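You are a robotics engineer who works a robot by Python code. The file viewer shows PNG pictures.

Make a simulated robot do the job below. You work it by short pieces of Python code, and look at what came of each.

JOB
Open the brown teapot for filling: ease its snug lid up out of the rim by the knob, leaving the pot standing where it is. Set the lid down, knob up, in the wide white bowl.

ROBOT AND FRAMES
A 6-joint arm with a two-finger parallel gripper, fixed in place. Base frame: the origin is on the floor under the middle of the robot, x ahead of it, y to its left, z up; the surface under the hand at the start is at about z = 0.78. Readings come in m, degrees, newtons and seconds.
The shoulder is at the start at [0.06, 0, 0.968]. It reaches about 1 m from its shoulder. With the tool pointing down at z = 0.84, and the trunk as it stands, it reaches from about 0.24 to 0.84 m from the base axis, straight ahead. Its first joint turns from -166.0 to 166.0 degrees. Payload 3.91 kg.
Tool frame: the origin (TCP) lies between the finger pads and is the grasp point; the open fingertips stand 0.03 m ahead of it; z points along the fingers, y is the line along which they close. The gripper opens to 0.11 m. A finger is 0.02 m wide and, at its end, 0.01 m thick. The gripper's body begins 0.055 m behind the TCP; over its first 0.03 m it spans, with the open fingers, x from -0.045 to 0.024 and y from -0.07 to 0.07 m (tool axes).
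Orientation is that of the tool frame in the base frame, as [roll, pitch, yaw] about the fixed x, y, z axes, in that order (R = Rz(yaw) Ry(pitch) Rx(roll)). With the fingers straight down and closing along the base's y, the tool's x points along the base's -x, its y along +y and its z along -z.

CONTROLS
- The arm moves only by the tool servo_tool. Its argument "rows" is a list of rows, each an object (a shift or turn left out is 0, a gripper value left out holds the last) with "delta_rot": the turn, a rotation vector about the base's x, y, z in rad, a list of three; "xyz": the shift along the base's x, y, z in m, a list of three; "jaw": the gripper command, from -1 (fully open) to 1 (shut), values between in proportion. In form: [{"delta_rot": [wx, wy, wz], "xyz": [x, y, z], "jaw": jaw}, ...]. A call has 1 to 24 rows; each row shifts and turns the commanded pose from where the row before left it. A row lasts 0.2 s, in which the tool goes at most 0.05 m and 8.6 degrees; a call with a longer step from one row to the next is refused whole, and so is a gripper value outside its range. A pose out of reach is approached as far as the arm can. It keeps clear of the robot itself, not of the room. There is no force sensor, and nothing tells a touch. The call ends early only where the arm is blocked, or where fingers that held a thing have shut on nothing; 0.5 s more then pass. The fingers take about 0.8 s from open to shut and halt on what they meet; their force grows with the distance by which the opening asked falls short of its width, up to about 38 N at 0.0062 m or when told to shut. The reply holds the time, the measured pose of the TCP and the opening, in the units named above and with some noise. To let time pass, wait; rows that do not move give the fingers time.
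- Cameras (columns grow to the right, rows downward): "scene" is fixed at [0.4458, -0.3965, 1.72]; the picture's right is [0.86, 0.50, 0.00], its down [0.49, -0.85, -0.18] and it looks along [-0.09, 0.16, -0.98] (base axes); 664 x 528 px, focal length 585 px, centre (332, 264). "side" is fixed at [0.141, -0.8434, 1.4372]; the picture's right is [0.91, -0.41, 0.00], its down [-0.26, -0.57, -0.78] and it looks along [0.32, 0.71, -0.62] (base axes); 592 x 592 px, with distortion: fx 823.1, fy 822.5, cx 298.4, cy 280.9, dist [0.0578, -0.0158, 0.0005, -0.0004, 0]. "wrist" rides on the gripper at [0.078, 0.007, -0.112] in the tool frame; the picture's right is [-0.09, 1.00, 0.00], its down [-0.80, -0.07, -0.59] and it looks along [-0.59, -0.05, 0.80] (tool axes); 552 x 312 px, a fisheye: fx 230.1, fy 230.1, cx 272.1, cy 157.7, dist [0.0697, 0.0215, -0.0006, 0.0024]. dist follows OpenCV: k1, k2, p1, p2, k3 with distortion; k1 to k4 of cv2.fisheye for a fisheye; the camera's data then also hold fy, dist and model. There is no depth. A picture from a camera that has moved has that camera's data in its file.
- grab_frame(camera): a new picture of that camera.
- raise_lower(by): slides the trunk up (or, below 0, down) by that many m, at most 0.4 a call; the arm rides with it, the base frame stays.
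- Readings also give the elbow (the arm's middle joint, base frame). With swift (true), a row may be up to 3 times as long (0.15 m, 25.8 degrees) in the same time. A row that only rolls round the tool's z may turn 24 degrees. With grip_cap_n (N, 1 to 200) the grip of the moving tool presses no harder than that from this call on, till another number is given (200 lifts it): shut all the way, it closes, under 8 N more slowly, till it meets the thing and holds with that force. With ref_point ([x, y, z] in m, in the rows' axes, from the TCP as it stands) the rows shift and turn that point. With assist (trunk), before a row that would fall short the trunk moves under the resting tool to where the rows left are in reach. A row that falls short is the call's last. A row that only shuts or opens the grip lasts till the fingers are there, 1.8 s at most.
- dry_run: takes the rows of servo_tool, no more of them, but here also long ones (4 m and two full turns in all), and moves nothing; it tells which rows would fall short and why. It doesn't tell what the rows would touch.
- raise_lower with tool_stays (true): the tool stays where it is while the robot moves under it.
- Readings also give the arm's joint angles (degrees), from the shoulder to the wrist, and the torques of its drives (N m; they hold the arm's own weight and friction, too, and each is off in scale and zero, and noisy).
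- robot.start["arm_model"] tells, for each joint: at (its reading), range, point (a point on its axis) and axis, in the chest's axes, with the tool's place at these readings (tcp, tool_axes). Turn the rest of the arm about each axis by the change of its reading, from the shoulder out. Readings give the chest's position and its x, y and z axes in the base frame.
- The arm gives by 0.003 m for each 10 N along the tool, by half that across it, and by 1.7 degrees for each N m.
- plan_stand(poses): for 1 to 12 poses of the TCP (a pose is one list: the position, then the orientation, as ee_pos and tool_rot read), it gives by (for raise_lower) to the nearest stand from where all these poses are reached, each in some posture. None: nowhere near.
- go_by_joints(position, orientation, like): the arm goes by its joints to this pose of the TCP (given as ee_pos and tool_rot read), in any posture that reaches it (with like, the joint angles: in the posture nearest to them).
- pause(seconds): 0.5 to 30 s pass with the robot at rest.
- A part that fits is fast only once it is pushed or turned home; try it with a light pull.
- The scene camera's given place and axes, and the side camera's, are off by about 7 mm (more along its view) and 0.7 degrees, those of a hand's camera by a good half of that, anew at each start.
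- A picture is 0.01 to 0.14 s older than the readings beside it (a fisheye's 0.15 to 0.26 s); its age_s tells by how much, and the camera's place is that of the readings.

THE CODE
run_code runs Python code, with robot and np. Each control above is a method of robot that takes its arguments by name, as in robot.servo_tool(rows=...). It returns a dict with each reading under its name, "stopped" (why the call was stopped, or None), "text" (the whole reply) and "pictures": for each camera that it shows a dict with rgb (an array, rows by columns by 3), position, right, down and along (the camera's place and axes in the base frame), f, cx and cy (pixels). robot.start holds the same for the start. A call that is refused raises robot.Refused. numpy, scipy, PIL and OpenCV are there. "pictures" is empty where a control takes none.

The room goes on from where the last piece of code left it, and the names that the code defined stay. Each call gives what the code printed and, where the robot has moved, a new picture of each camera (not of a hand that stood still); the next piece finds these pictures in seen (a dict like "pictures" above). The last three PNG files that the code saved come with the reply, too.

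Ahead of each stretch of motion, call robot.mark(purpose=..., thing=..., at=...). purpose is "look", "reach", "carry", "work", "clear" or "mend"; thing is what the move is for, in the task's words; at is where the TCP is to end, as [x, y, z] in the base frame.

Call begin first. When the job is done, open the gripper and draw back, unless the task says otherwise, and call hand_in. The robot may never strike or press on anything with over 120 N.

Request:
begin()

```text
The code runs in /workdir/runs/start0.
time_s: 0.0
ee_pos: [0.5092, -0.0977, 1.0941]
tool_rot: [180.0, 0.0, -180.0]
grip_width: 0.1099
joint angles: [4.1, 20.3, 0.0, 76.1, 0.0, 83.7, -4.1]
joint torques: [0.49, -13.59, -0.65, -9.15, -0.76, 0.01, -0.11]
elbow: [0.1606, -0.0049, 1.3883]
trunk travel left (down, up): [-0.383, 0.157]
chest position: [0.0005, -0.0011, 0.9673]
chest axes: [[1.0, -0.0004, -0.0008], [0.0004, 1.0, 0.0002], [0.0008, -0.0002, 1.0]]
at 0 s; pictures: scene, wrist, side
```

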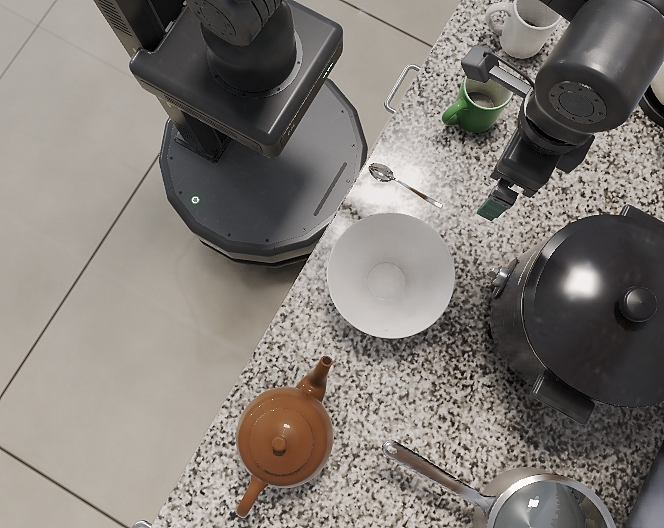

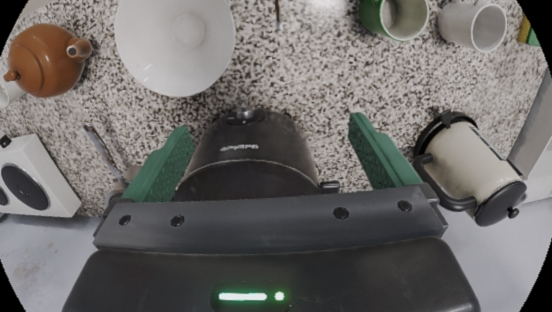

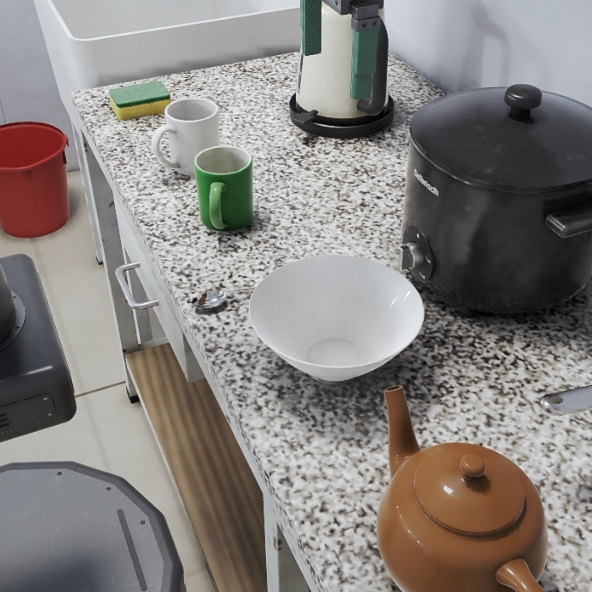

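```python
import cv2, json
from PIL import Image
st=robot.start
for k,v in st.items():
    if k!='pictures': print(k, v)
for c,p in st['pictures'].items():
    print(c,{k:(v if k!='rgb' else v.shape) for k,v in p.items()})
def crop(p,x0,y0,x1,y1,s,name):
    im=Image.fromarray(np.asarray(p['rgb']).astype(np.uint8)).crop((x0,y0,x1,y1)).resize(((x1-x0)*s,(y1-y0)*s),Image.BICUBIC); im.save(name)
P=st['pictures']
crop(P['scene'],220,340,360,528,6,'a.png')
crop(P['side'],360,370,570,592,5,'b.png')
crop(P['wrist'],0,0,130,130,7,'c.png')
```

```text
stopped None
text time_s: 0.0
ee_pos: [0.5092, -0.0977, 1.0941]
tool_rot: [180.0, 0.0, -180.0]
grip_width: 0.1099
joint angles: [4.1, 20.3, 0.0, 76.1, 0.0, 83.7, -4.1]
joint torques: [0.49, -13.59, -0.65, -9.15, -0.76, 0.01, -0.11]
elbow: [0.1606, -0.0049, 1.3883]
trunk travel left (down, up): [-0.383, 0.157]
chest position: [0.0005, -0.0011, 0.9673]
chest axes: [[1.0, -0.0004, -0.0008], [0.0004, 1.0, 0.0002], [0.0008, -0.0002, 1.0]]
time_s 0.0
ee_pos [0.5092, -0.0977, 1.0941]
tool_rot [180.0, 0.0, -180.0]
grip_width 0.1099
joint angles [4.1, 20.3, 0.0, 76.1, 0.0, 83.7, -4.1]
joint torques [0.49, -13.59, -0.65, -9.15, -0.76, 0.01, -0.11]
elbow [0.1606, -0.0049, 1.3883]
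trunk travel left (down, up) [-0.383, 0.157]
chest position [0.0005, -0.0011, 0.9673]
chest axes [[1.0, -0.0004, -0.0008], [0.0004, 1.0, 0.0002], [0.0008, -0.0002, 1.0]]
arm_model {'at': [4.12, 20.26, 0.0, 76.08, 0.0, 83.66, -4.1], 'range': [[-164.0, 164.0], [-84.0, 118.0], [0.0, 0.0], [2.0, 152.0], [-164.0, 164.0], [-115.0, 115.0], [-172.0, 172.0]], 'point': [[0.0594, 0.0002, -0.1798], [0.0592, 0.0002, 0.0002], [0.1037, -0.003, 0.1212], [0.1606, -0.0071, 0.421], [0.2693, -0.0149, 0.3586], [0.5074, -0.0973, 0.3318], [0.5074, -0.0974, 0.2618]], 'axis': [[0.0008, -0.0002, -1.0], [0.0719, 0.9974, -0.0001], [0.0, 0.0, 0.0], [0.0719, 0.9974, -0.0001], [0.9914, -0.0715, -0.1096], [0.0719, 0.9974, -0.0002], [0.0008, -0.0003, -1.0]], 'slides': [False, False, False, False, False, False, False], 'tcp': [0.5075, -0.0974, 0.1268], 'tool_axes': [[-1.0, 0.0004, -0.0008], [0.0004, 1.0, -0.0003], [0.0008, -0.0003, -1.0]]}
scene {'position': array([ 0.4458, -0.3965,  1.72  ]), 'right': array([0.8648, 0.5021, 0.    ]), 'down': array([ 0.4937, -0.8505, -0.1815]), 'along': array([-0.0911,  0.1569, -0.9834]), 'f': 585.1, 'cx': 332.0, 'cy': 264.0, 'age_s': 0.118, 'rgb': (528, 664, 3)}
wrist {'position': array([ 0.4338, -0.0911,  1.2056]), 'right': array([ 8.930e-02,  9.961e-01, -5.000e-04]), 'down': array([ 0.8007, -0.0715,  0.5947]), 'along': array([ 0.5923, -0.0535, -0.8039]), 'f': 230.1, 'cx': 272.1, 'cy': 157.7, 'fy': 230.1, 'dist': array([ 0.0697,  0.0215, -0.0006,  0.0024]), 'model': 'fisheye', 'age_s': 0.171, 'rgb': (312, 552, 3)}
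side {'position': array([ 0.141 , -0.8434,  1.4372]), 'right': array([ 0.9122, -0.4097,  0.    ]), 'down': array([-0.2552, -0.5684, -0.7822]), 'along': array([ 0.3204,  0.7135, -0.6231]), 'f': 823.1, 'cx': 298.4, 'cy': 280.9, 'fy': 822.5, 'dist': array([ 0.0578, -0.0158,  0.0005, -0.0004,  0.    ]), 'model': 'radial', 'age_s': 0.093, 'rgb': (592, 592, 3)}
at 0 s; pictures: a.png, b.png, c.png
```

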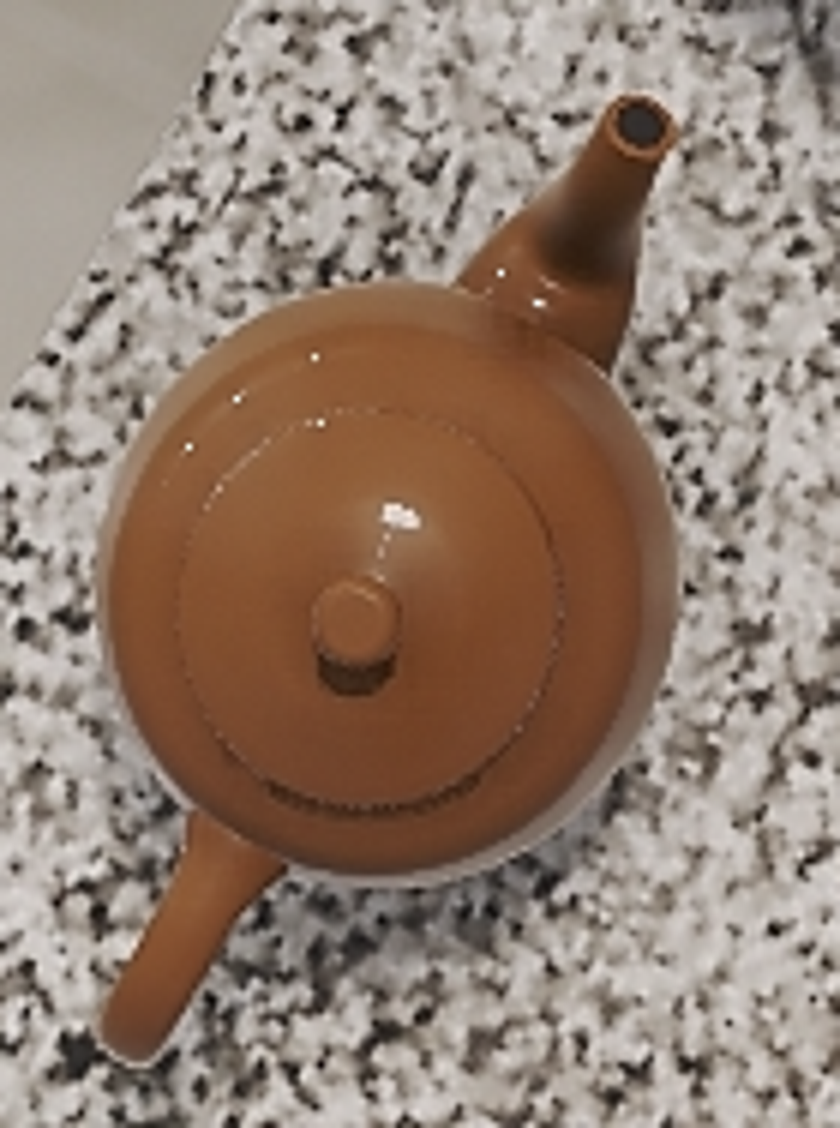

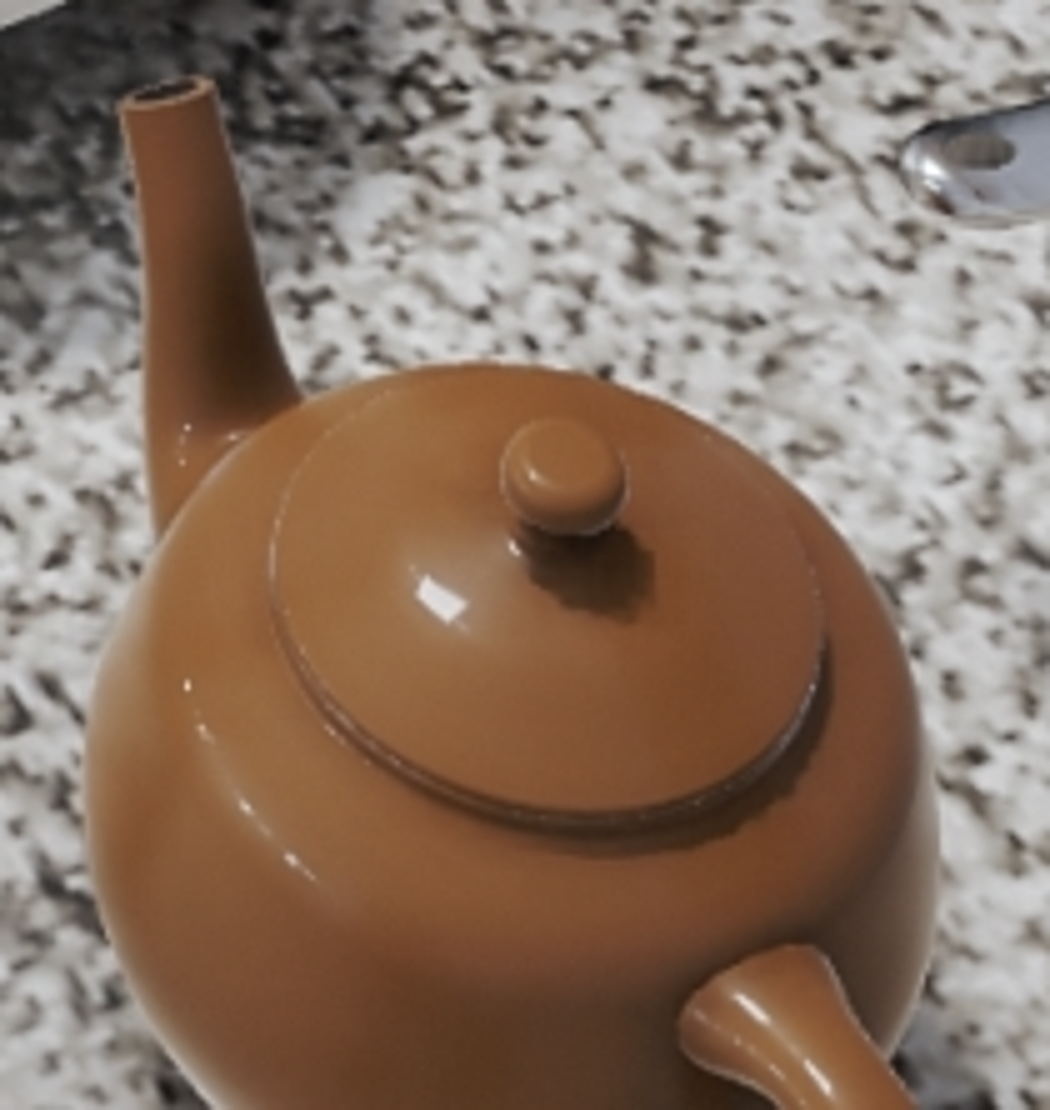

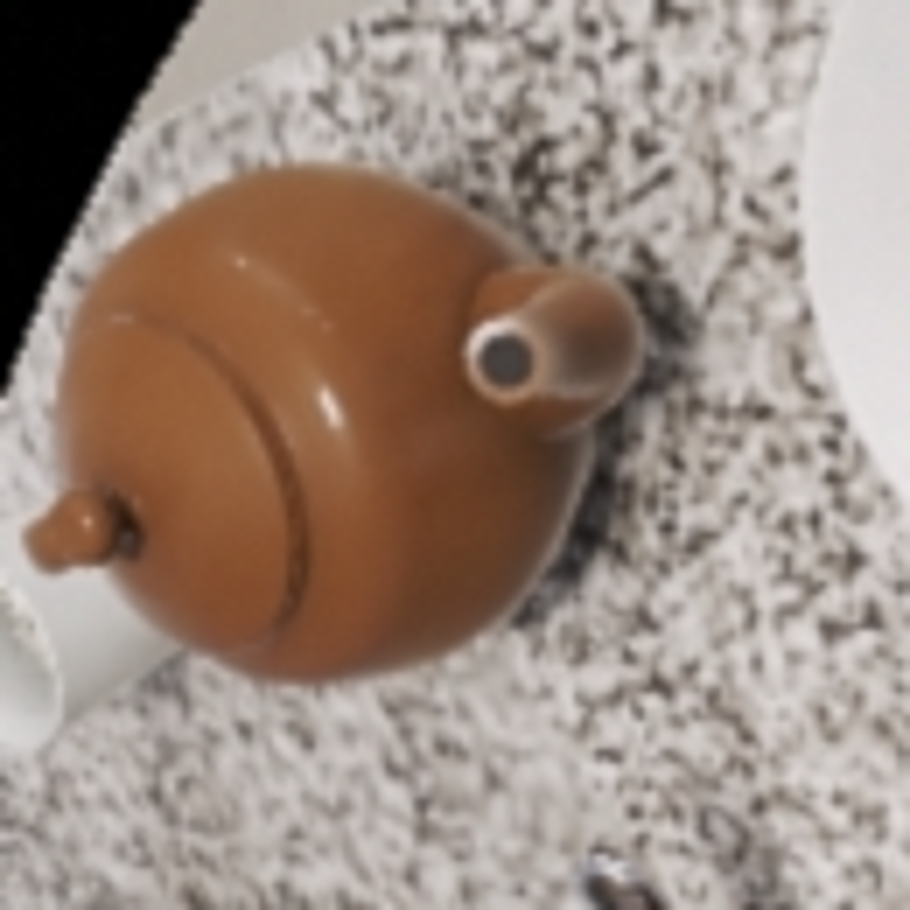

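```python
from scipy.spatial.transform import Rotation as Rot
from scipy.optimize import least_squares
def Kmat(p): return np.array([[p['f'],0,p['cx']],[0,p.get('fy',p['f']),p['cy']],[0,0,1.]])
def axes(p): return np.array([p['right'],p['down'],p['along']],float)
def ray(p,u,v):
    K=Kmat(p); pt=np.array([[[u,v]]],float)
    if p.get('model')=='fisheye': n=cv2.fisheye.undistortPoints(pt,K,np.array(p['dist'],float))[0,0]
    elif p.get('model')=='radial': n=cv2.undistortPoints(pt,K,np.array(p['dist'],float))[0,0]
    else: n=np.array([(u-p['cx'])/p['f'],(v-p['cy'])/p['f']])
    d=np.array([n[0],n[1],1.])@axes(p); return np.array(p['position'],float), d/np.linalg.norm(d)
def proj(p,X):
    X=np.atleast_2d(np.array(X,float)); c=(X-np.array(p['position']))@axes(p).T; K=Kmat(p)
    if p.get('model')=='fisheye': return cv2.fisheye.projectPoints(c[None],np.zeros(3),np.zeros(3),K,np.array(p['dist'],float))[0][0]
    d=np.array(p['dist'],float) if p.get('model')=='radial' else np.zeros(5)
    return cv2.projectPoints(c,np.zeros(3),np.zeros(3),K,d)[0][:,0]
def tri(obs):
    A=np.zeros((3,3));b=np.zeros(3);R=[]
    for p,u,v in obs:
        o,d=ray(p,u,v);M=np.eye(3)-np.outer(d,d);A+=M;b+=M@o;R.append((o,M))
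    X=np.linalg.solve(A,b); return X,[np.round(M@(X-o),4) for o,M in R]
def onz(p,u,v,z):
    o,d=ray(p,u,v); return o+d*(z-o[2])/d[2]
def uc(x,y,x0,y0,s): return (x0+x/s-0.5,y0+y/s-0.5)
kn=[(P['scene'],*uc(356,622,220,340,6)),(P['side'],*uc(564,476,360,370,5)),(P['wrist'],*uc(80,527,0,0,7))]
sp=[(P['scene'],*uc(641,127,220,340,6)),(P['side'],*uc(165,92,360,370,5)),(P['wrist'],*uc(505,360,0,0,7))]
np.set_printoptions(precision=4,suppress=True)
for o in (kn,sp):
    print(tri(o)); print(tri(o[:2])); print(tri(o[1:])); print(tri([o[0],o[2]]))
crop(P['scene'],310,195,475,355,6,'a.png')
crop(P['side'],235,240,440,400,5,'b.png')
crop(P['wrist'],100,0,260,130,6,'c.png')
```

```text
(array([ 0.4325, -0.5168,  0.9266]), [array([ 0.0008, -0.0062,  0.0009]), array([-0.0014,  0.0044,  0.002 ]), array([ 0.0006,  0.0018, -0.0028])])
(array([ 0.4347, -0.5142,  0.9173]), [array([ 0.0032, -0.0025,  0.0003]), array([-0.0032,  0.0025, -0.0003])])
(array([ 0.4322, -0.5226,  0.927 ]), [array([-0.0003,  0.0001, -0.0001]), array([ 0.0003, -0.0001,  0.0001])])
(array([ 0.4319, -0.5091,  0.9356]), [array([ 0.0001,  0.    , -0.    ]), array([-0.0001, -0.    ,  0.    ])])
(array([ 0.433 , -0.3939,  0.8956]), [array([ 0.0018, -0.0067, -0.0001]), array([-0.0019,  0.0043,  0.0025]), array([ 0.0001,  0.0024, -0.0024])])
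(array([ 0.4349, -0.3897,  0.886 ]), [array([ 0.0038, -0.0027, -0.0001]), array([-0.0038,  0.0027,  0.0001])])
(array([ 0.4334, -0.3996,  0.8949]), [array([-0.0005,  0.0001, -0.0001]), array([ 0.0005, -0.0001,  0.0001])])
(array([ 0.4322, -0.3872,  0.9071]), [array([ 0.0008,  0.    , -0.    ]), array([-0.0008, -0.    ,  0.    ])])
at 0 s; pictures: a.png, b.png, c.png
```

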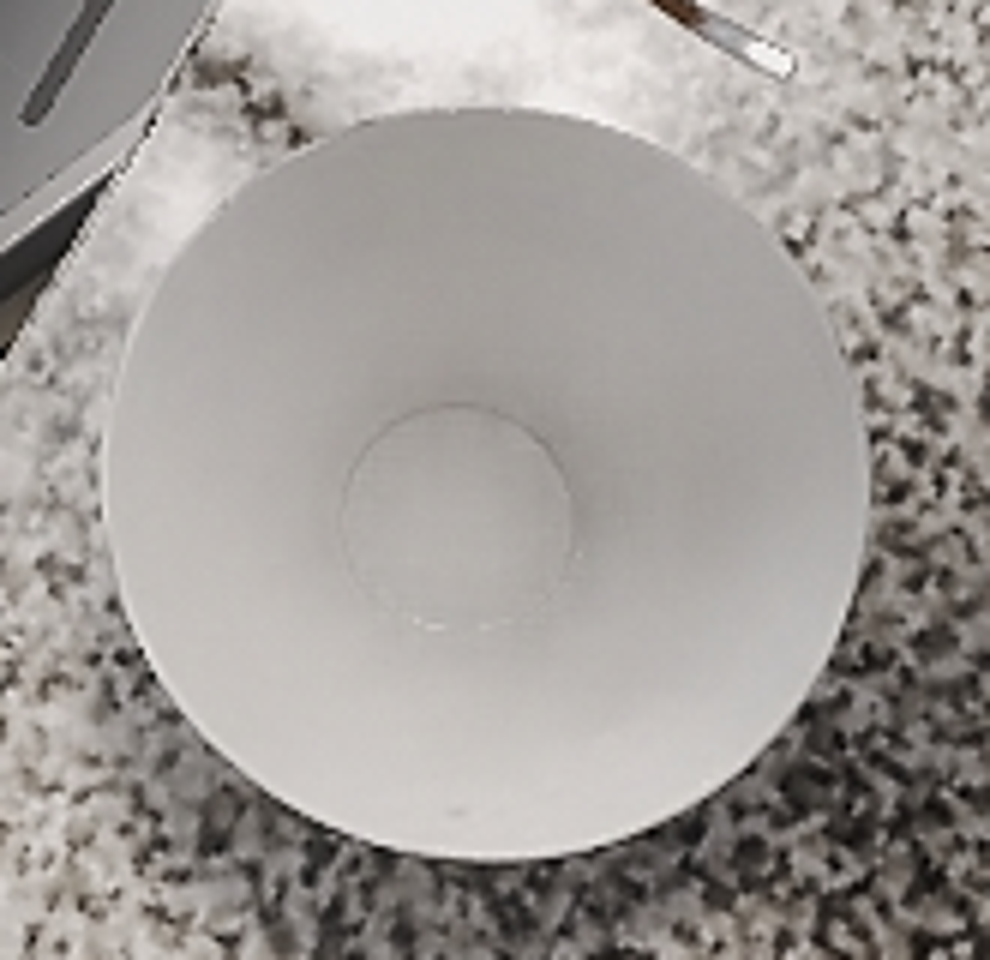

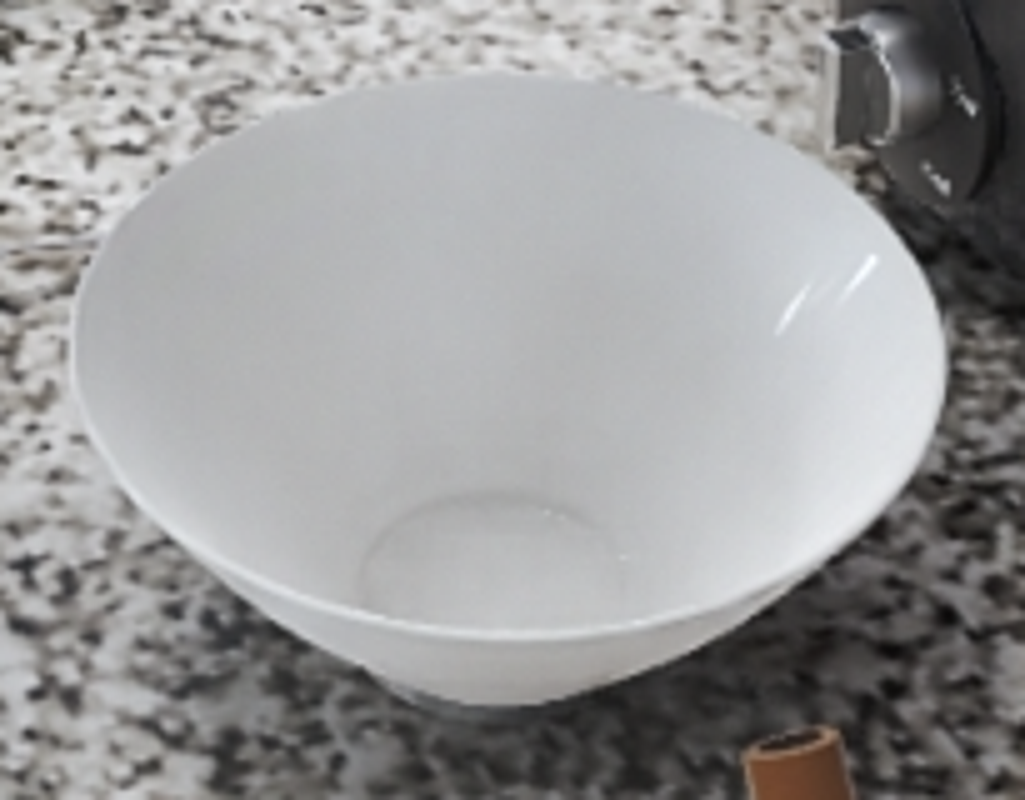

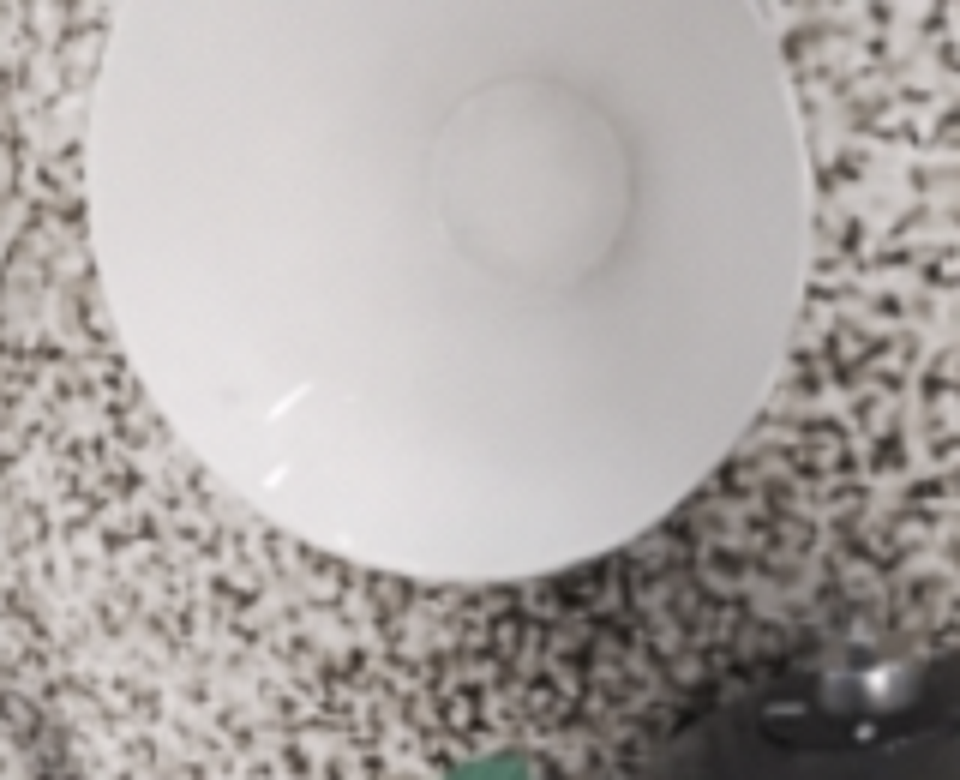

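```python
def rect(p,z,x0,x1,y0,y1,res):
    xs=np.arange(x0,x1,res);ys=np.arange(y0,y1,res)
    X,Y=np.meshgrid(xs,ys); pts=np.stack([X.ravel(),Y.ravel(),np.full(X.size,z)],1)
    uv=proj(p,pts).astype(np.float32).reshape(len(ys),len(xs),2)
    return cv2.remap(np.asarray(p['rgb']).astype(np.uint8),uv[...,0],uv[...,1],cv2.INTER_CUBIC)
box=(0.28,0.9,-0.75,0.35,0.0015)
Rr={c:rect(P[c],0.78,*box) for c in P}
Image.fromarray(np.hstack([Rr['scene'],Rr['side'],Rr['wrist']])[::-1]).save('a.png')
def match(pa,pb,z=0.78,box=box,h=16,s=22,step=14,thr=0.6):
    A=cv2.cvtColor(rect(pa,z,*box),cv2.COLOR_RGB2GRAY).astype(np.float32);B=cv2.cvtColor(rect(pb,z,*box),cv2.COLOR_RGB2GRAY).astype(np.float32)
    f=lambda I: cv2.GaussianBlur(I,(0,0),1.0)-cv2.GaussianBlur(I,(0,0),5)
    A0,B0=A,B;A=f(A);B=f(B);out=[]
    for i in range(h+s,A.shape[0]-h-s,step):
        for j in range(h+s,A.shape[1]-h-s,step):
            T=A[i-h:i+h+1,j-h:j+h+1]
            if T.std()<6 or A0[i-h:i+h+1,j-h:j+h+1].min()==0: continue
            if min(T[:h,:h].std(),T[h:,:h].std(),T[:h,h:].std(),T[h:,h:].std())<5: continue
            r=cv2.matchTemplate(B[i-h-s:i+h+s+1,j-h-s:j+h+s+1],T,cv2.TM_CCOEFF_NORMED)
            _,m,_,(a,b)=cv2.minMaxLoc(r)
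            if m<thr or a in(0,2*s) or b in (0,2*s): continue
            r2=r.copy(); r2[max(0,b-4):b+5,max(0,a-4):a+5]=-1
            if r2.max()>m-0.25: continue
            da=0.5*(r[b,a-1]-r[b,a+1])/(r[b,a-1]-2*m+r[b,a+1]);db=0.5*(r[b-1,a]-r[b+1,a])/(r[b-1,a]-2*m+r[b+1,a])
            Xa=np.array([box[0]+j*box[4],box[2]+i*box[4],z]);Xb=Xa+np.array([a+da-s,b+db-s,0])*box[4]
            out.append((proj(pa,Xa)[0],proj(pb,Xb)[0],Xa,Xb,m))
    return out
M={}
for a,b in (('scene','side'),('scene','wrist'),('side','wrist')):
    M[a,b]=match(P[a],P[b]); d=np.array([m[3]-m[2] for m in M[a,b]]); print(a,b,len(d),np.median(d,0),d.std(0))
```

```text
scene side 159 [ 0.0052 -0.0197  0.    ] [0.0058 0.0064 0.    ]
scene wrist 158 [ 0.0056 -0.0136  0.    ] [0.0066 0.0093 0.    ]
side wrist 220 [0.0021 0.0104 0.    ] [0.0063 0.0086 0.    ]
at 0 s; pictures: a.png
```

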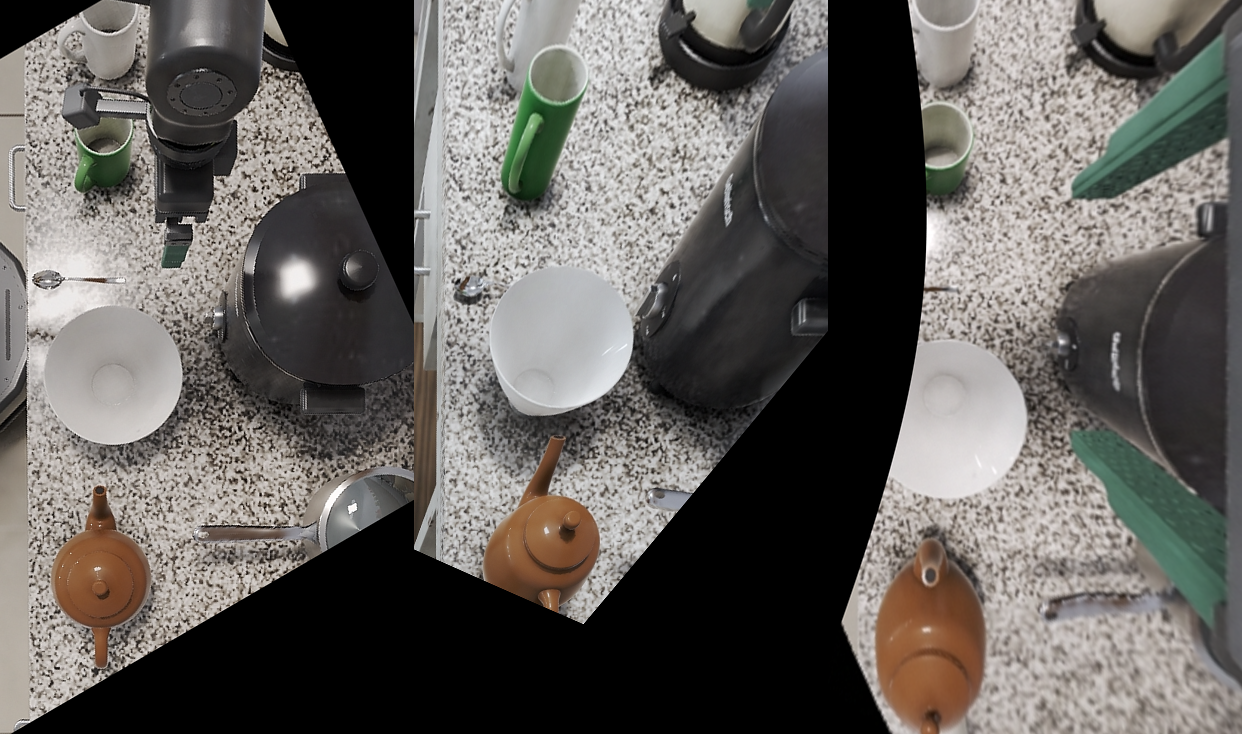

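```python
def adj(p,x):
    q=dict(p); A=axes(p)
    # orthonormalise
    U,_,Vt=np.linalg.svd(A);A=U@Vt
    q['position']=np.array(p['position'])+x[:3]@A
    A2=Rot.from_rotvec(x[3:6]).as_matrix()@A
    q['right'],q['down'],q['along']=A2; return q
def rays(p,uv):
    K=Kmat(p); pt=np.array(uv,float).reshape(-1,1,2)
    if p.get('model')=='fisheye': n=cv2.fisheye.undistortPoints(pt,K,np.array(p['dist'],float))[:,0]
    elif p.get('model')=='radial': n=cv2.undistortPoints(pt,K,np.array(p['dist'],float))[:,0]
    else: n=(pt[:,0]-[p['cx'],p['cy']])/p['f']
    d=np.c_[n,np.ones(len(n))]@axes(p); return np.array(p['position'],float), d/np.linalg.norm(d,axis=1)[:,None]
def onzs(p,uv,z):
    o,d=rays(p,uv); return o+d*((z-o[2])/d[:,2])[:,None]
idx={'scene':0,'side':6,'wrist':12}
def C(c,p,x=None):
    x=XC if x is None else x
    return adj(p,x[idx[c]:idx[c]+6])
pairs=[(a,P[a],b,P[b],np.array([m[0] for m in v]),np.array([m[1] for m in v])) for (a,b),v in M.items()]
pts3=[[(c,)+o for c,o in zip(('scene','side','wrist'),oo)] for oo in (kn,sp)]
r7=np.radians(0.7)/1.5
sig=np.r_[[.004,.004,.007],[r7]*3,[.004,.004,.007],[r7]*3,[.0025,.0025,.004],[r7*.6]*3,0.005]
def resid(x):
    r=[x/sig]
    for a,pa,b,pb,ua,ub in pairs:
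        r.append(((onzs(C(a,pa,x),ua,0.78+x[18])-onzs(C(b,pb,x),ub,0.78+x[18]))[:,:2]/0.002).ravel())
    for o in pts3:
        X,e=tri([(C(c,p,x),u,v) for c,p,u,v in o])
        for c,p,u,v in o: r.append((proj(C(c,p,x),X)[0]-[u,v])/0.7)
    return np.concatenate(r)
def rob(x):
    r=resid(x); n=19; e=r[n:]; return np.r_[r[:n],np.sign(e)*np.sqrt(np.log1p(e**2))]
s=least_squares(resid,np.zeros(19),x_scale=sig,loss='soft_l1'); s=least_squares(rob,s.x,x_scale=sig); XC=s.x
print(XC/sig, 'table',0.78+XC[18]); r=resid(XC)[19:]; print(np.median(abs(r))*0.002, r[-12:])
for o in pts3: print(tri([(C(c,p),u,v) for c,p,u,v in o]))
def fitcirc(obs,x0):
    def f(x):
        return np.concatenate([np.linalg.norm(onzs(p,uv,x[2])[:,:2]-x[:2],axis=1)-x[3] for p,uv in obs])
    s=least_squares(f,x0); return s.x,np.abs(s.fun).max()
U=lambda L,x0,y0,s:[uc(x,y,x0,y0,s) for x,y in L]
rim=[('scene',P['scene'],U([(103,490),(485,106),(869,480),(485,861),(210,215),(760,215),(215,755),(755,755)],310,195,6)),
     ('side',P['side'],U([(71,350),(510,73),(947,360),(520,641),(200,150),(800,152)],235,240,5)),
     ('wrist',P['wrist'],U([(88,180),(811,190),(480,582),(200,460),(700,480)],100,0,6))]
bot=[('scene',P['scene'],U([(341,515),(458,402),(574,515),(458,630)],310,195,6)),
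     ('side',P['side'],U([(360,580),(495,492),(630,585)],235,240,5)),
     ('wrist',P['wrist'],U([(432,180),(530,76),(632,185),(535,290)],100,0,6))]
lid=[('scene',P['scene'],U([(178,610),(365,409),(562,610),(365,810),(215,495),(500,462),(510,752),(235,755)],220,340,6)),
     ('side',P['side'],U([(272,570),(825,630),(590,815),(340,725),(720,785),(330,430),(715,440)],360,370,5)),
     ('wrist',P['wrist'],U([(120,318),(240,400),(292,520),(265,635)],0,0,7))]
for n,o,x0 in (('rim',rim,[.45,-.23,.86,.09]),('bot',bot,[.45,-.23,.79,.03]),('lid',lid,[.43,-.51,.9,.045])):
    print(n,fitcirc([(C(c,p),uv) for c,p,uv in o],x0))
```

```text
[-0.2305  0.6581  0.3959  0.5652  0.1873 -1.0563  0.0045 -0.0184  0.1005
 -0.8408  0.8487  0.0712  0.3602 -0.2576  0.2473 -1.8688 -0.1862  0.2801
  1.0095] table 0.7850475620003947
9.940254151841188e-05 [-0.2322 -0.0561 -0.2583  0.002   0.1156  0.2657 -0.2053 -0.3095  0.1451
  0.1481  0.0208  0.263 ]
(array([ 0.4306, -0.5162,  0.9288]), [array([-0.0002, -0.0001,  0.    ]), array([-0.0001,  0.0001, -0.    ]), array([ 0.0003, -0.    ,  0.    ])])
(array([ 0.431 , -0.3937,  0.8982]), [array([-0.0003,  0.0002,  0.    ]), array([ 0.0001, -0.0001, -0.0001]), array([ 0.0003, -0.0001,  0.0001])])
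rim (array([ 0.4502, -0.2378,  0.8693,  0.0938]), np.float64(0.0015195157302924922))
bot (array([ 0.4496, -0.2365,  0.7948,  0.0306]), np.float64(0.0009239161582385649))
lid (array([ 0.4312, -0.516 ,  0.9024,  0.0431]), np.float64(0.0016848434953741082))
at 0 s; pictures: none, as the robot has not moved
```

```python
def jaw(w): return float(1-2*w/0.11)
def smooth(n):
    t=np.linspace(0,1,n+1); return 3*t**2-2*t**3
def rows_from(pts,jaws=None):
    d=np.diff(pts,axis=0); rows=[{'xyz':[float(a) for a in v]} for v in d]
    if jaws is not None:
        for r,j in zip(rows,jaws): r['jaw']=float(j)
    return rows
def bez(ctrl,n):
    ctrl=np.array(ctrl,float); from math import comb
    k=len(ctrl)-1; t=np.linspace(0,1,400)
    B=sum(comb(k,i)*((1-t)**(k-i)*t**i)[:,None]*ctrl[i] for i in range(k+1))
    L=np.r_[0,np.cumsum(np.linalg.norm(np.diff(B,axis=0),axis=1))]
    s=smooth(n)*L[-1]
    return np.stack([np.interp(s,L,B[:,i]) for i in range(3)],1)
p0=np.array(st['ee_pos']); p1=np.array([0.4308,-0.5161,0.995])
pts=bez([p0,[0.4308,-0.5161,1.08],p1],15)
rows=rows_from(pts,-1+(jaw(0.05)+1)*np.linspace(0,1,16)[1:])
print(max(np.linalg.norm(r['xyz']) for r in rows))
d=robot.dry_run(rows=rows+[{'xyz':[0,0,-0.045]}]); print(d['text'])
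```

```text
0.045449650792523416
every row is in reach
at 0 s; pictures: scene, wrist, side
```

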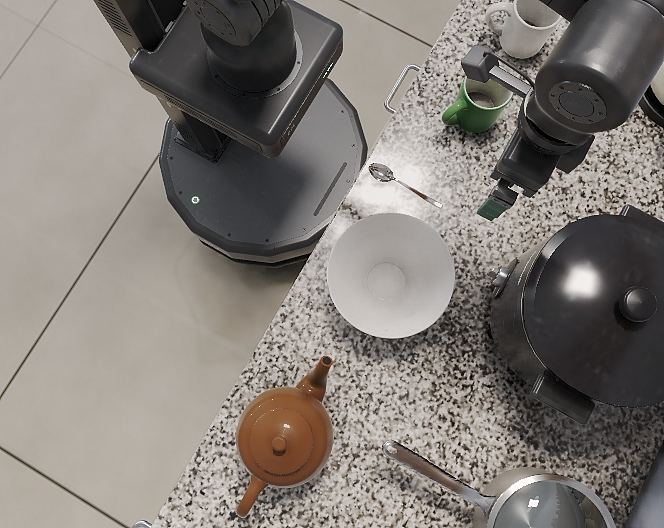

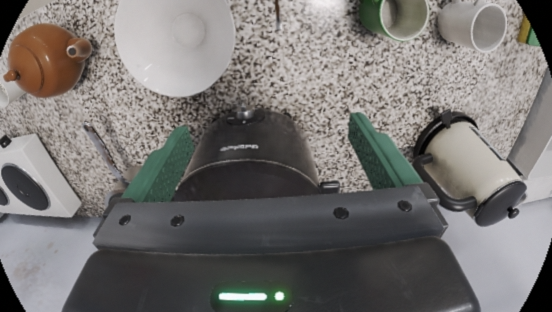

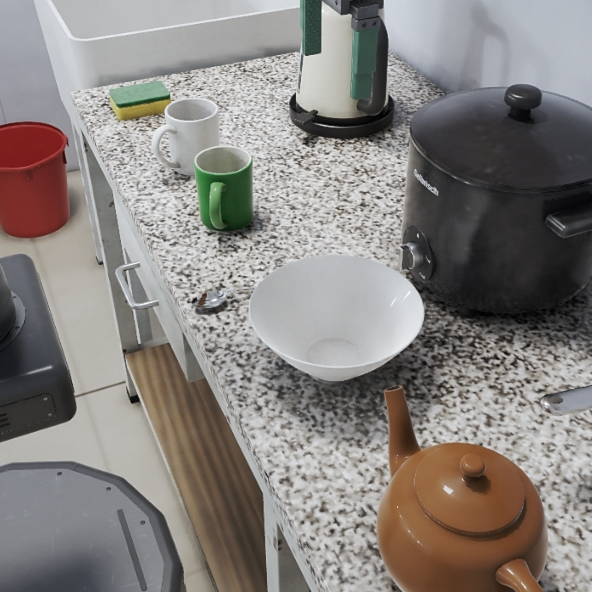

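```python
robot.mark(purpose='reach',thing="the teapot lid's knob",at=[0.4308,-0.5161,0.95])
r1=robot.servo_tool(rows=rows); print(r1['text'])
```

```text
time_s: 3.5
ee_pos: [0.4306, -0.5161, 0.9947]
tool_rot: [-179.8, 0.2, 179.8]
grip_width: 0.05
joint angles: [48.4, 46.8, 0.0, 50.9, 0.1, 82.0, -48.3]
joint torques: [-0.25, -23.63, -0.63, -8.53, -0.9, -0.07, -0.08]
elbow: [0.2451, -0.2091, 1.297]
joints allow a turn about the tool's z of: [220.0, -120.0]
trunk travel left (down, up): [-0.383, 0.157]
chest position: [0.0004, -0.0015, 0.9684]
chest axes: [[1.0, 0.0, -0.0009], [0.0, 1.0, 0.0017], [0.0009, -0.0017, 1.0]]
at 4 s; pictures: scene, wrist, side
```

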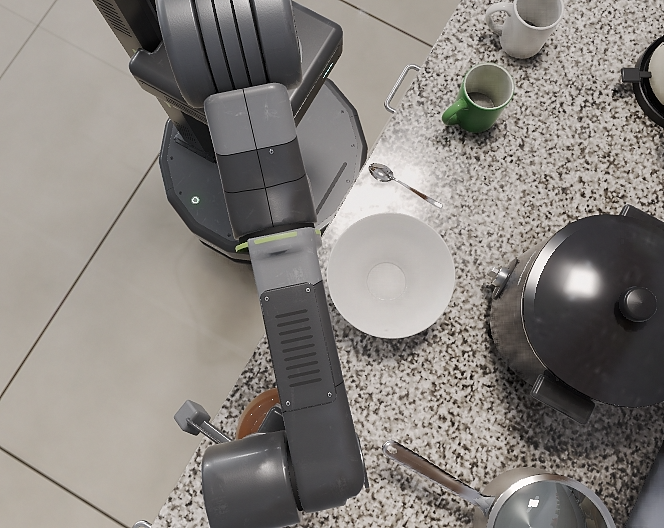

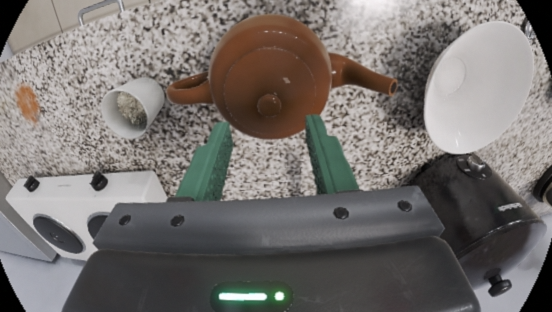

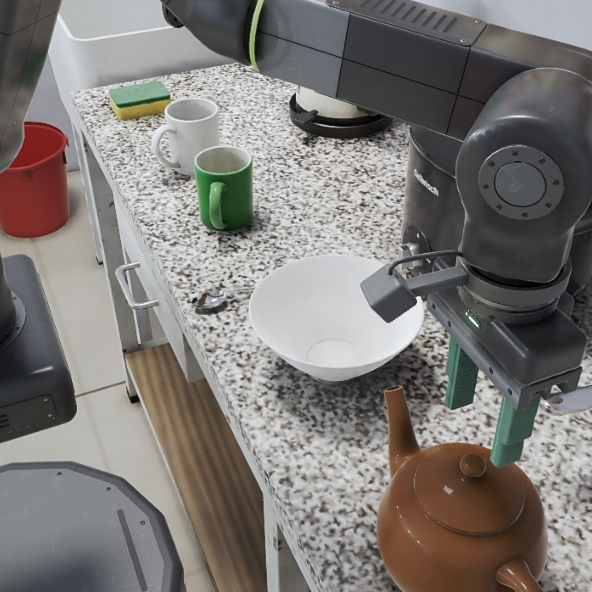

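```python
P1=dict(seen)
box2=(0.28,0.9,-0.85,0.0,0.0015)
for a in ('scene','side','wrist'):
    v=match(C(a,P[a]),C('wrist',P1['wrist']),z=0.785,box=box2,s=10,step=12); d=np.array([m[3]-m[2] for m in v]); print(a,len(v),np.median(d,0),d.std(0))
    pairs.append((a,P[a],'wrist',P1['wrist'],np.array([m[0] for m in v]),np.array([m[1] for m in v])))
crop(P1['wrist'],190,10,410,160,5,'a.png')
crop(P1['side'],420,350,550,500,7,'b.png')
crop(P['side'],280,0,400,120,8,'c.png')
print({k:v for k,v in P1['wrist'].items() if k!='rgb'})
```

```text
scene 102 [-0.0012 -0.0015  0.    ] [0.0004 0.0004 0.    ]
side 130 [-0.0012 -0.0016  0.    ] [0.0014 0.002  0.    ]
wrist 128 [-0.0013 -0.0012  0.    ] [0.0003 0.0005 0.    ]
{'position': array([ 0.3546, -0.5084,  1.1052]), 'right': array([ 0.0901,  0.996 , -0.0004]), 'down': array([ 0.7979, -0.072 ,  0.5984]), 'along': array([ 0.5959, -0.0543, -0.8012]), 'f': 230.1, 'cx': 272.1, 'cy': 157.7, 'fy': 230.1, 'dist': array([ 0.0697,  0.0215, -0.0006,  0.0024]), 'model': 'fisheye', 'age_s': 0.178}
at 4 s; pictures: a.png, b.png, c.png
```

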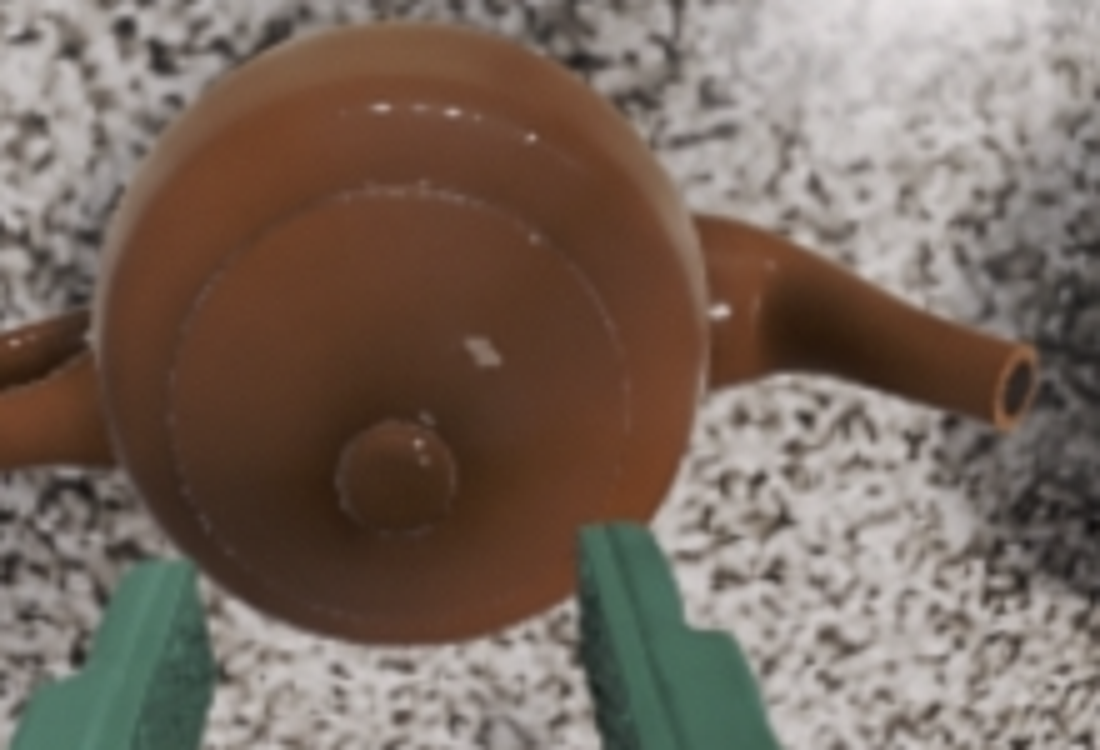

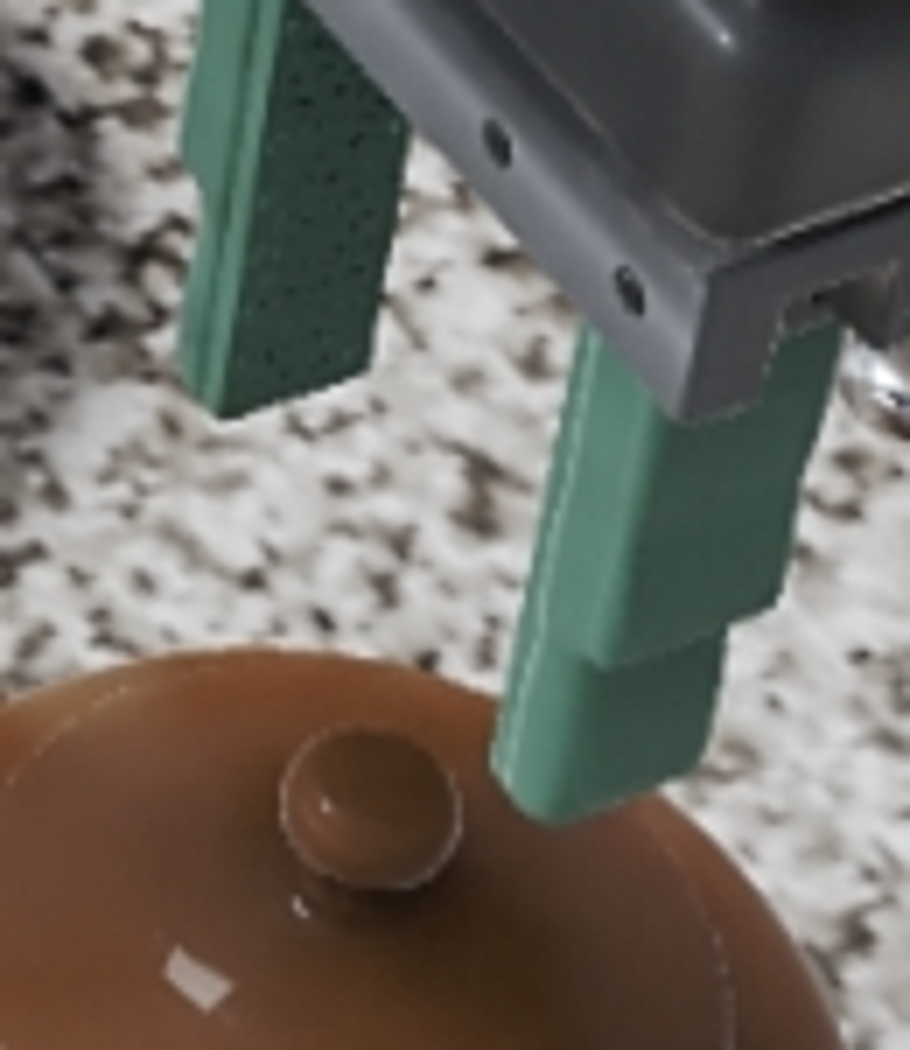

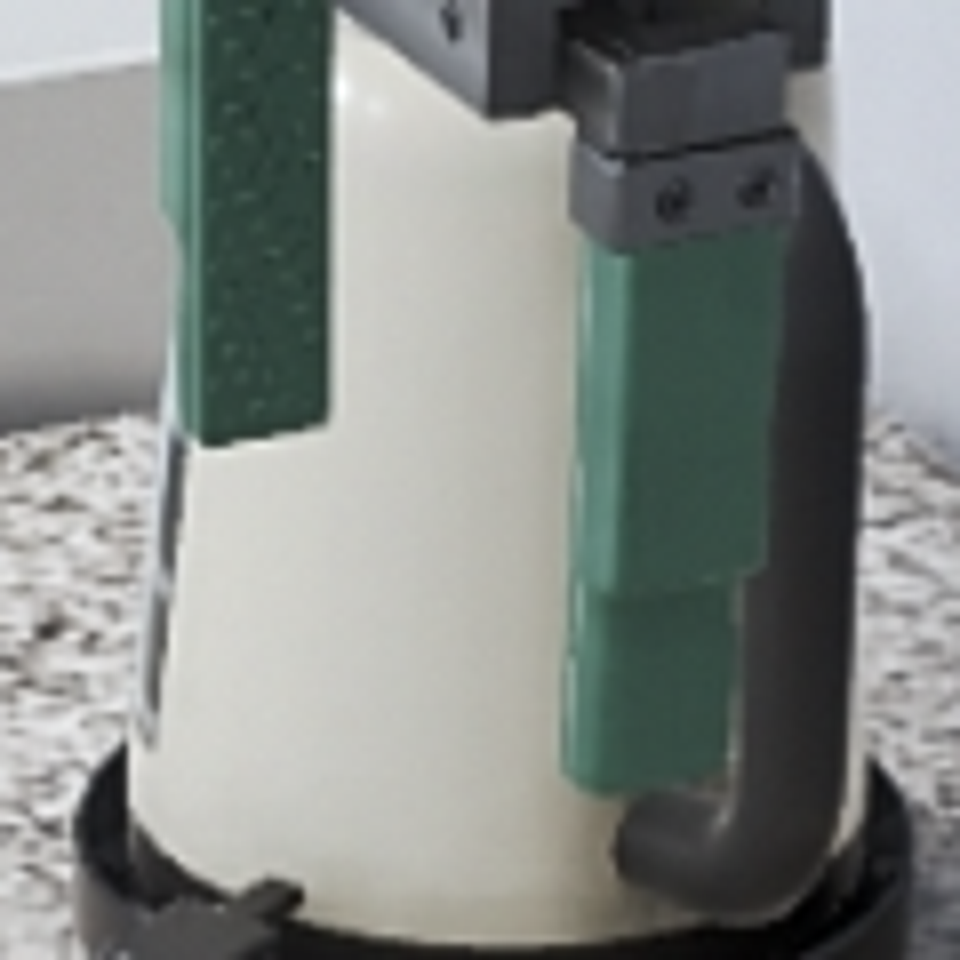

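```python
def T(r,v): return np.array(r['ee_pos'])+Rot.from_euler('xyz',r['tool_rot'],degrees=True).apply(v)
known=[('side',P1['side'],uc(218,421,420,350,7),T(r1,[0.01,0.025,0.03])),
('side',P1['side'],uc(371,372,420,350,7),T(r1,[-0.01,0.025,0.03])),
('side',P1['side'],uc(491,768,420,350,7),T(r1,[0.01,-0.025,0.03])),
('side',P['side'],uc(200,449,280,0,8),T(st,[0.01,0.055,0.03])),
('side',P['side'],uc(330,424,280,0,8),T(st,[-0.01,0.055,0.03])),
('side',P['side'],uc(561,770,280,0,8),T(st,[0.01,-0.055,0.03])),
('wrist',P1['wrist'],uc(195,559,190,10,5),T(r1,[0.01,-0.025,0.03])),
('wrist',P1['wrist'],uc(580,524,190,10,5),T(r1,[0.01,0.025,0.03]))]
for c,p,uv,X in known: print(c,proj(C(c,p),X)[0]-uv)
pts3[0].append(('wrist',P1['wrist'],*uc(396,478,190,10,5)));pts3[1].append(('wrist',P1['wrist'],*uc(1016,386,190,10,5)))
resid0=resid
def resid(x):
    return np.concatenate([resid0(x)]+[(proj(C(c,p,x),X)[0]-uv)/0.6 for c,p,uv,X in known])
s=least_squares(rob,XC,x_scale=sig); XC=s.x
print(XC/sig,'table',0.78+XC[18])
for c,p,uv,X in known: print(c,proj(C(c,p),X)[0]-uv)
for o in pts3: print(tri([(C(c,p),u,v) for c,p,u,v in o]))
lid.append(('wrist',P1['wrist'],U([(171,410),(400,190),(629,400),(228,552),(580,275),(235,250),(400,624)],190,10,5)))
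for n,o,x0 in (('rim',rim,[.45,-.23,.86,.09]),('bot',bot,[.45,-.23,.79,.03]),('lid',lid,[.43,-.51,.9,.045])):
    print(n,fitcirc([(C(c,p),uv) for c,p,uv in o],x0))
```

```text
side [-1.9742  4.8946]
side [-1.571   4.1081]
side [-3.7245  2.6625]
side [-1.4374  2.3106]
side [-1.3938  2.4263]
side [-2.4311  2.2877]
wrist [ 2.6911 -3.5843]
wrist [-0.0165 -2.5216]
[-0.7877  0.9274  0.514   0.3621  0.1109 -1.1768 -0.5308  0.7766 -0.0651
 -0.8912  0.7832 -0.0374  0.455  -1.0457  0.4288 -2.1421 -0.1603  0.0217
  0.3091] table 0.7815457006000224
side [0.2088 0.7203]
side [ 0.5381 -0.0305]
side [-1.4223 -1.9186]
side [-0.1561  0.0947]
side [-0.1494  0.219 ]
side [-0.9985 -0.262 ]
wrist [ 2.0872 -0.5298]
wrist [-0.2012  0.4297]
(array([ 0.4285, -0.517 ,  0.9257]), [array([-0.0003,  0.0001, -0.    ]), array([-0.0001,  0.0002,  0.    ]), array([ 0.0002,  0.0001, -0.0001]), array([ 0.0001, -0.0003,  0.0001])])
(array([ 0.429 , -0.3942,  0.895 ]), [array([-0.0005,  0.0002,  0.    ]), array([ 0.    , -0.0002, -0.0001]), array([ 0.0001, -0.    ,  0.    ]), array([0.0003, 0.    , 0.0001])])
rim (array([ 0.4485, -0.2378,  0.8661,  0.0941]), np.float64(0.0015465790932263912))
bot (array([ 0.4479, -0.2364,  0.7914,  0.0307]), np.float64(0.0008904051733533529))
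lid (array([ 0.4291, -0.5168,  0.8992,  0.0431]), np.float64(0.0017350761622820926))
at 4 s; pictures: none, as the robot has not moved
```

```python
g=np.array([0.4288,-0.5169,0.9460])
robot.mark(purpose='reach',thing="the teapot lid's knob",at=g.tolist())
p0=np.array(r1['ee_pos'])
pts=bez([p0,[g[0],g[1],0.975],g],6)
rows=rows_from(pts)+[{'jaw':1.0}]
r2=robot.servo_tool(rows=rows,grip_cap_n=25); print(r2['text'])
P2={c:robot.grab_frame(camera=c)['pictures'][c] for c in ('side','wrist')}
crop(P2['wrist'],150,0,450,200,4,'a.png')
crop(P2['side'],360,370,570,592,5,'b.png')
```

```text
time_s: 7.4
ee_pos: [0.429, -0.5152, 0.9463]
tool_rot: [179.9, -0.1, 179.9]
grip_width: 0.019
joint angles: [48.5, 48.9, 0.0, 55.0, 0.0, 76.1, -48.4]
joint torques: [-0.36, -24.36, -0.7, -8.42, -0.81, -0.02, -0.09]
elbow: [0.2545, -0.2152, 1.2886]
joints allow a turn about the tool's z of: [220.0, -120.0]
trunk travel left (down, up): [-0.383, 0.157]
chest position: [0.0004, -0.0015, 0.9684]
chest axes: [[1.0, 0.0, -0.0009], [0.0, 1.0, 0.0018], [0.0009, -0.0018, 1.0]]
at 7 s; pictures: scene, wrist, side, a.png, b.png
```

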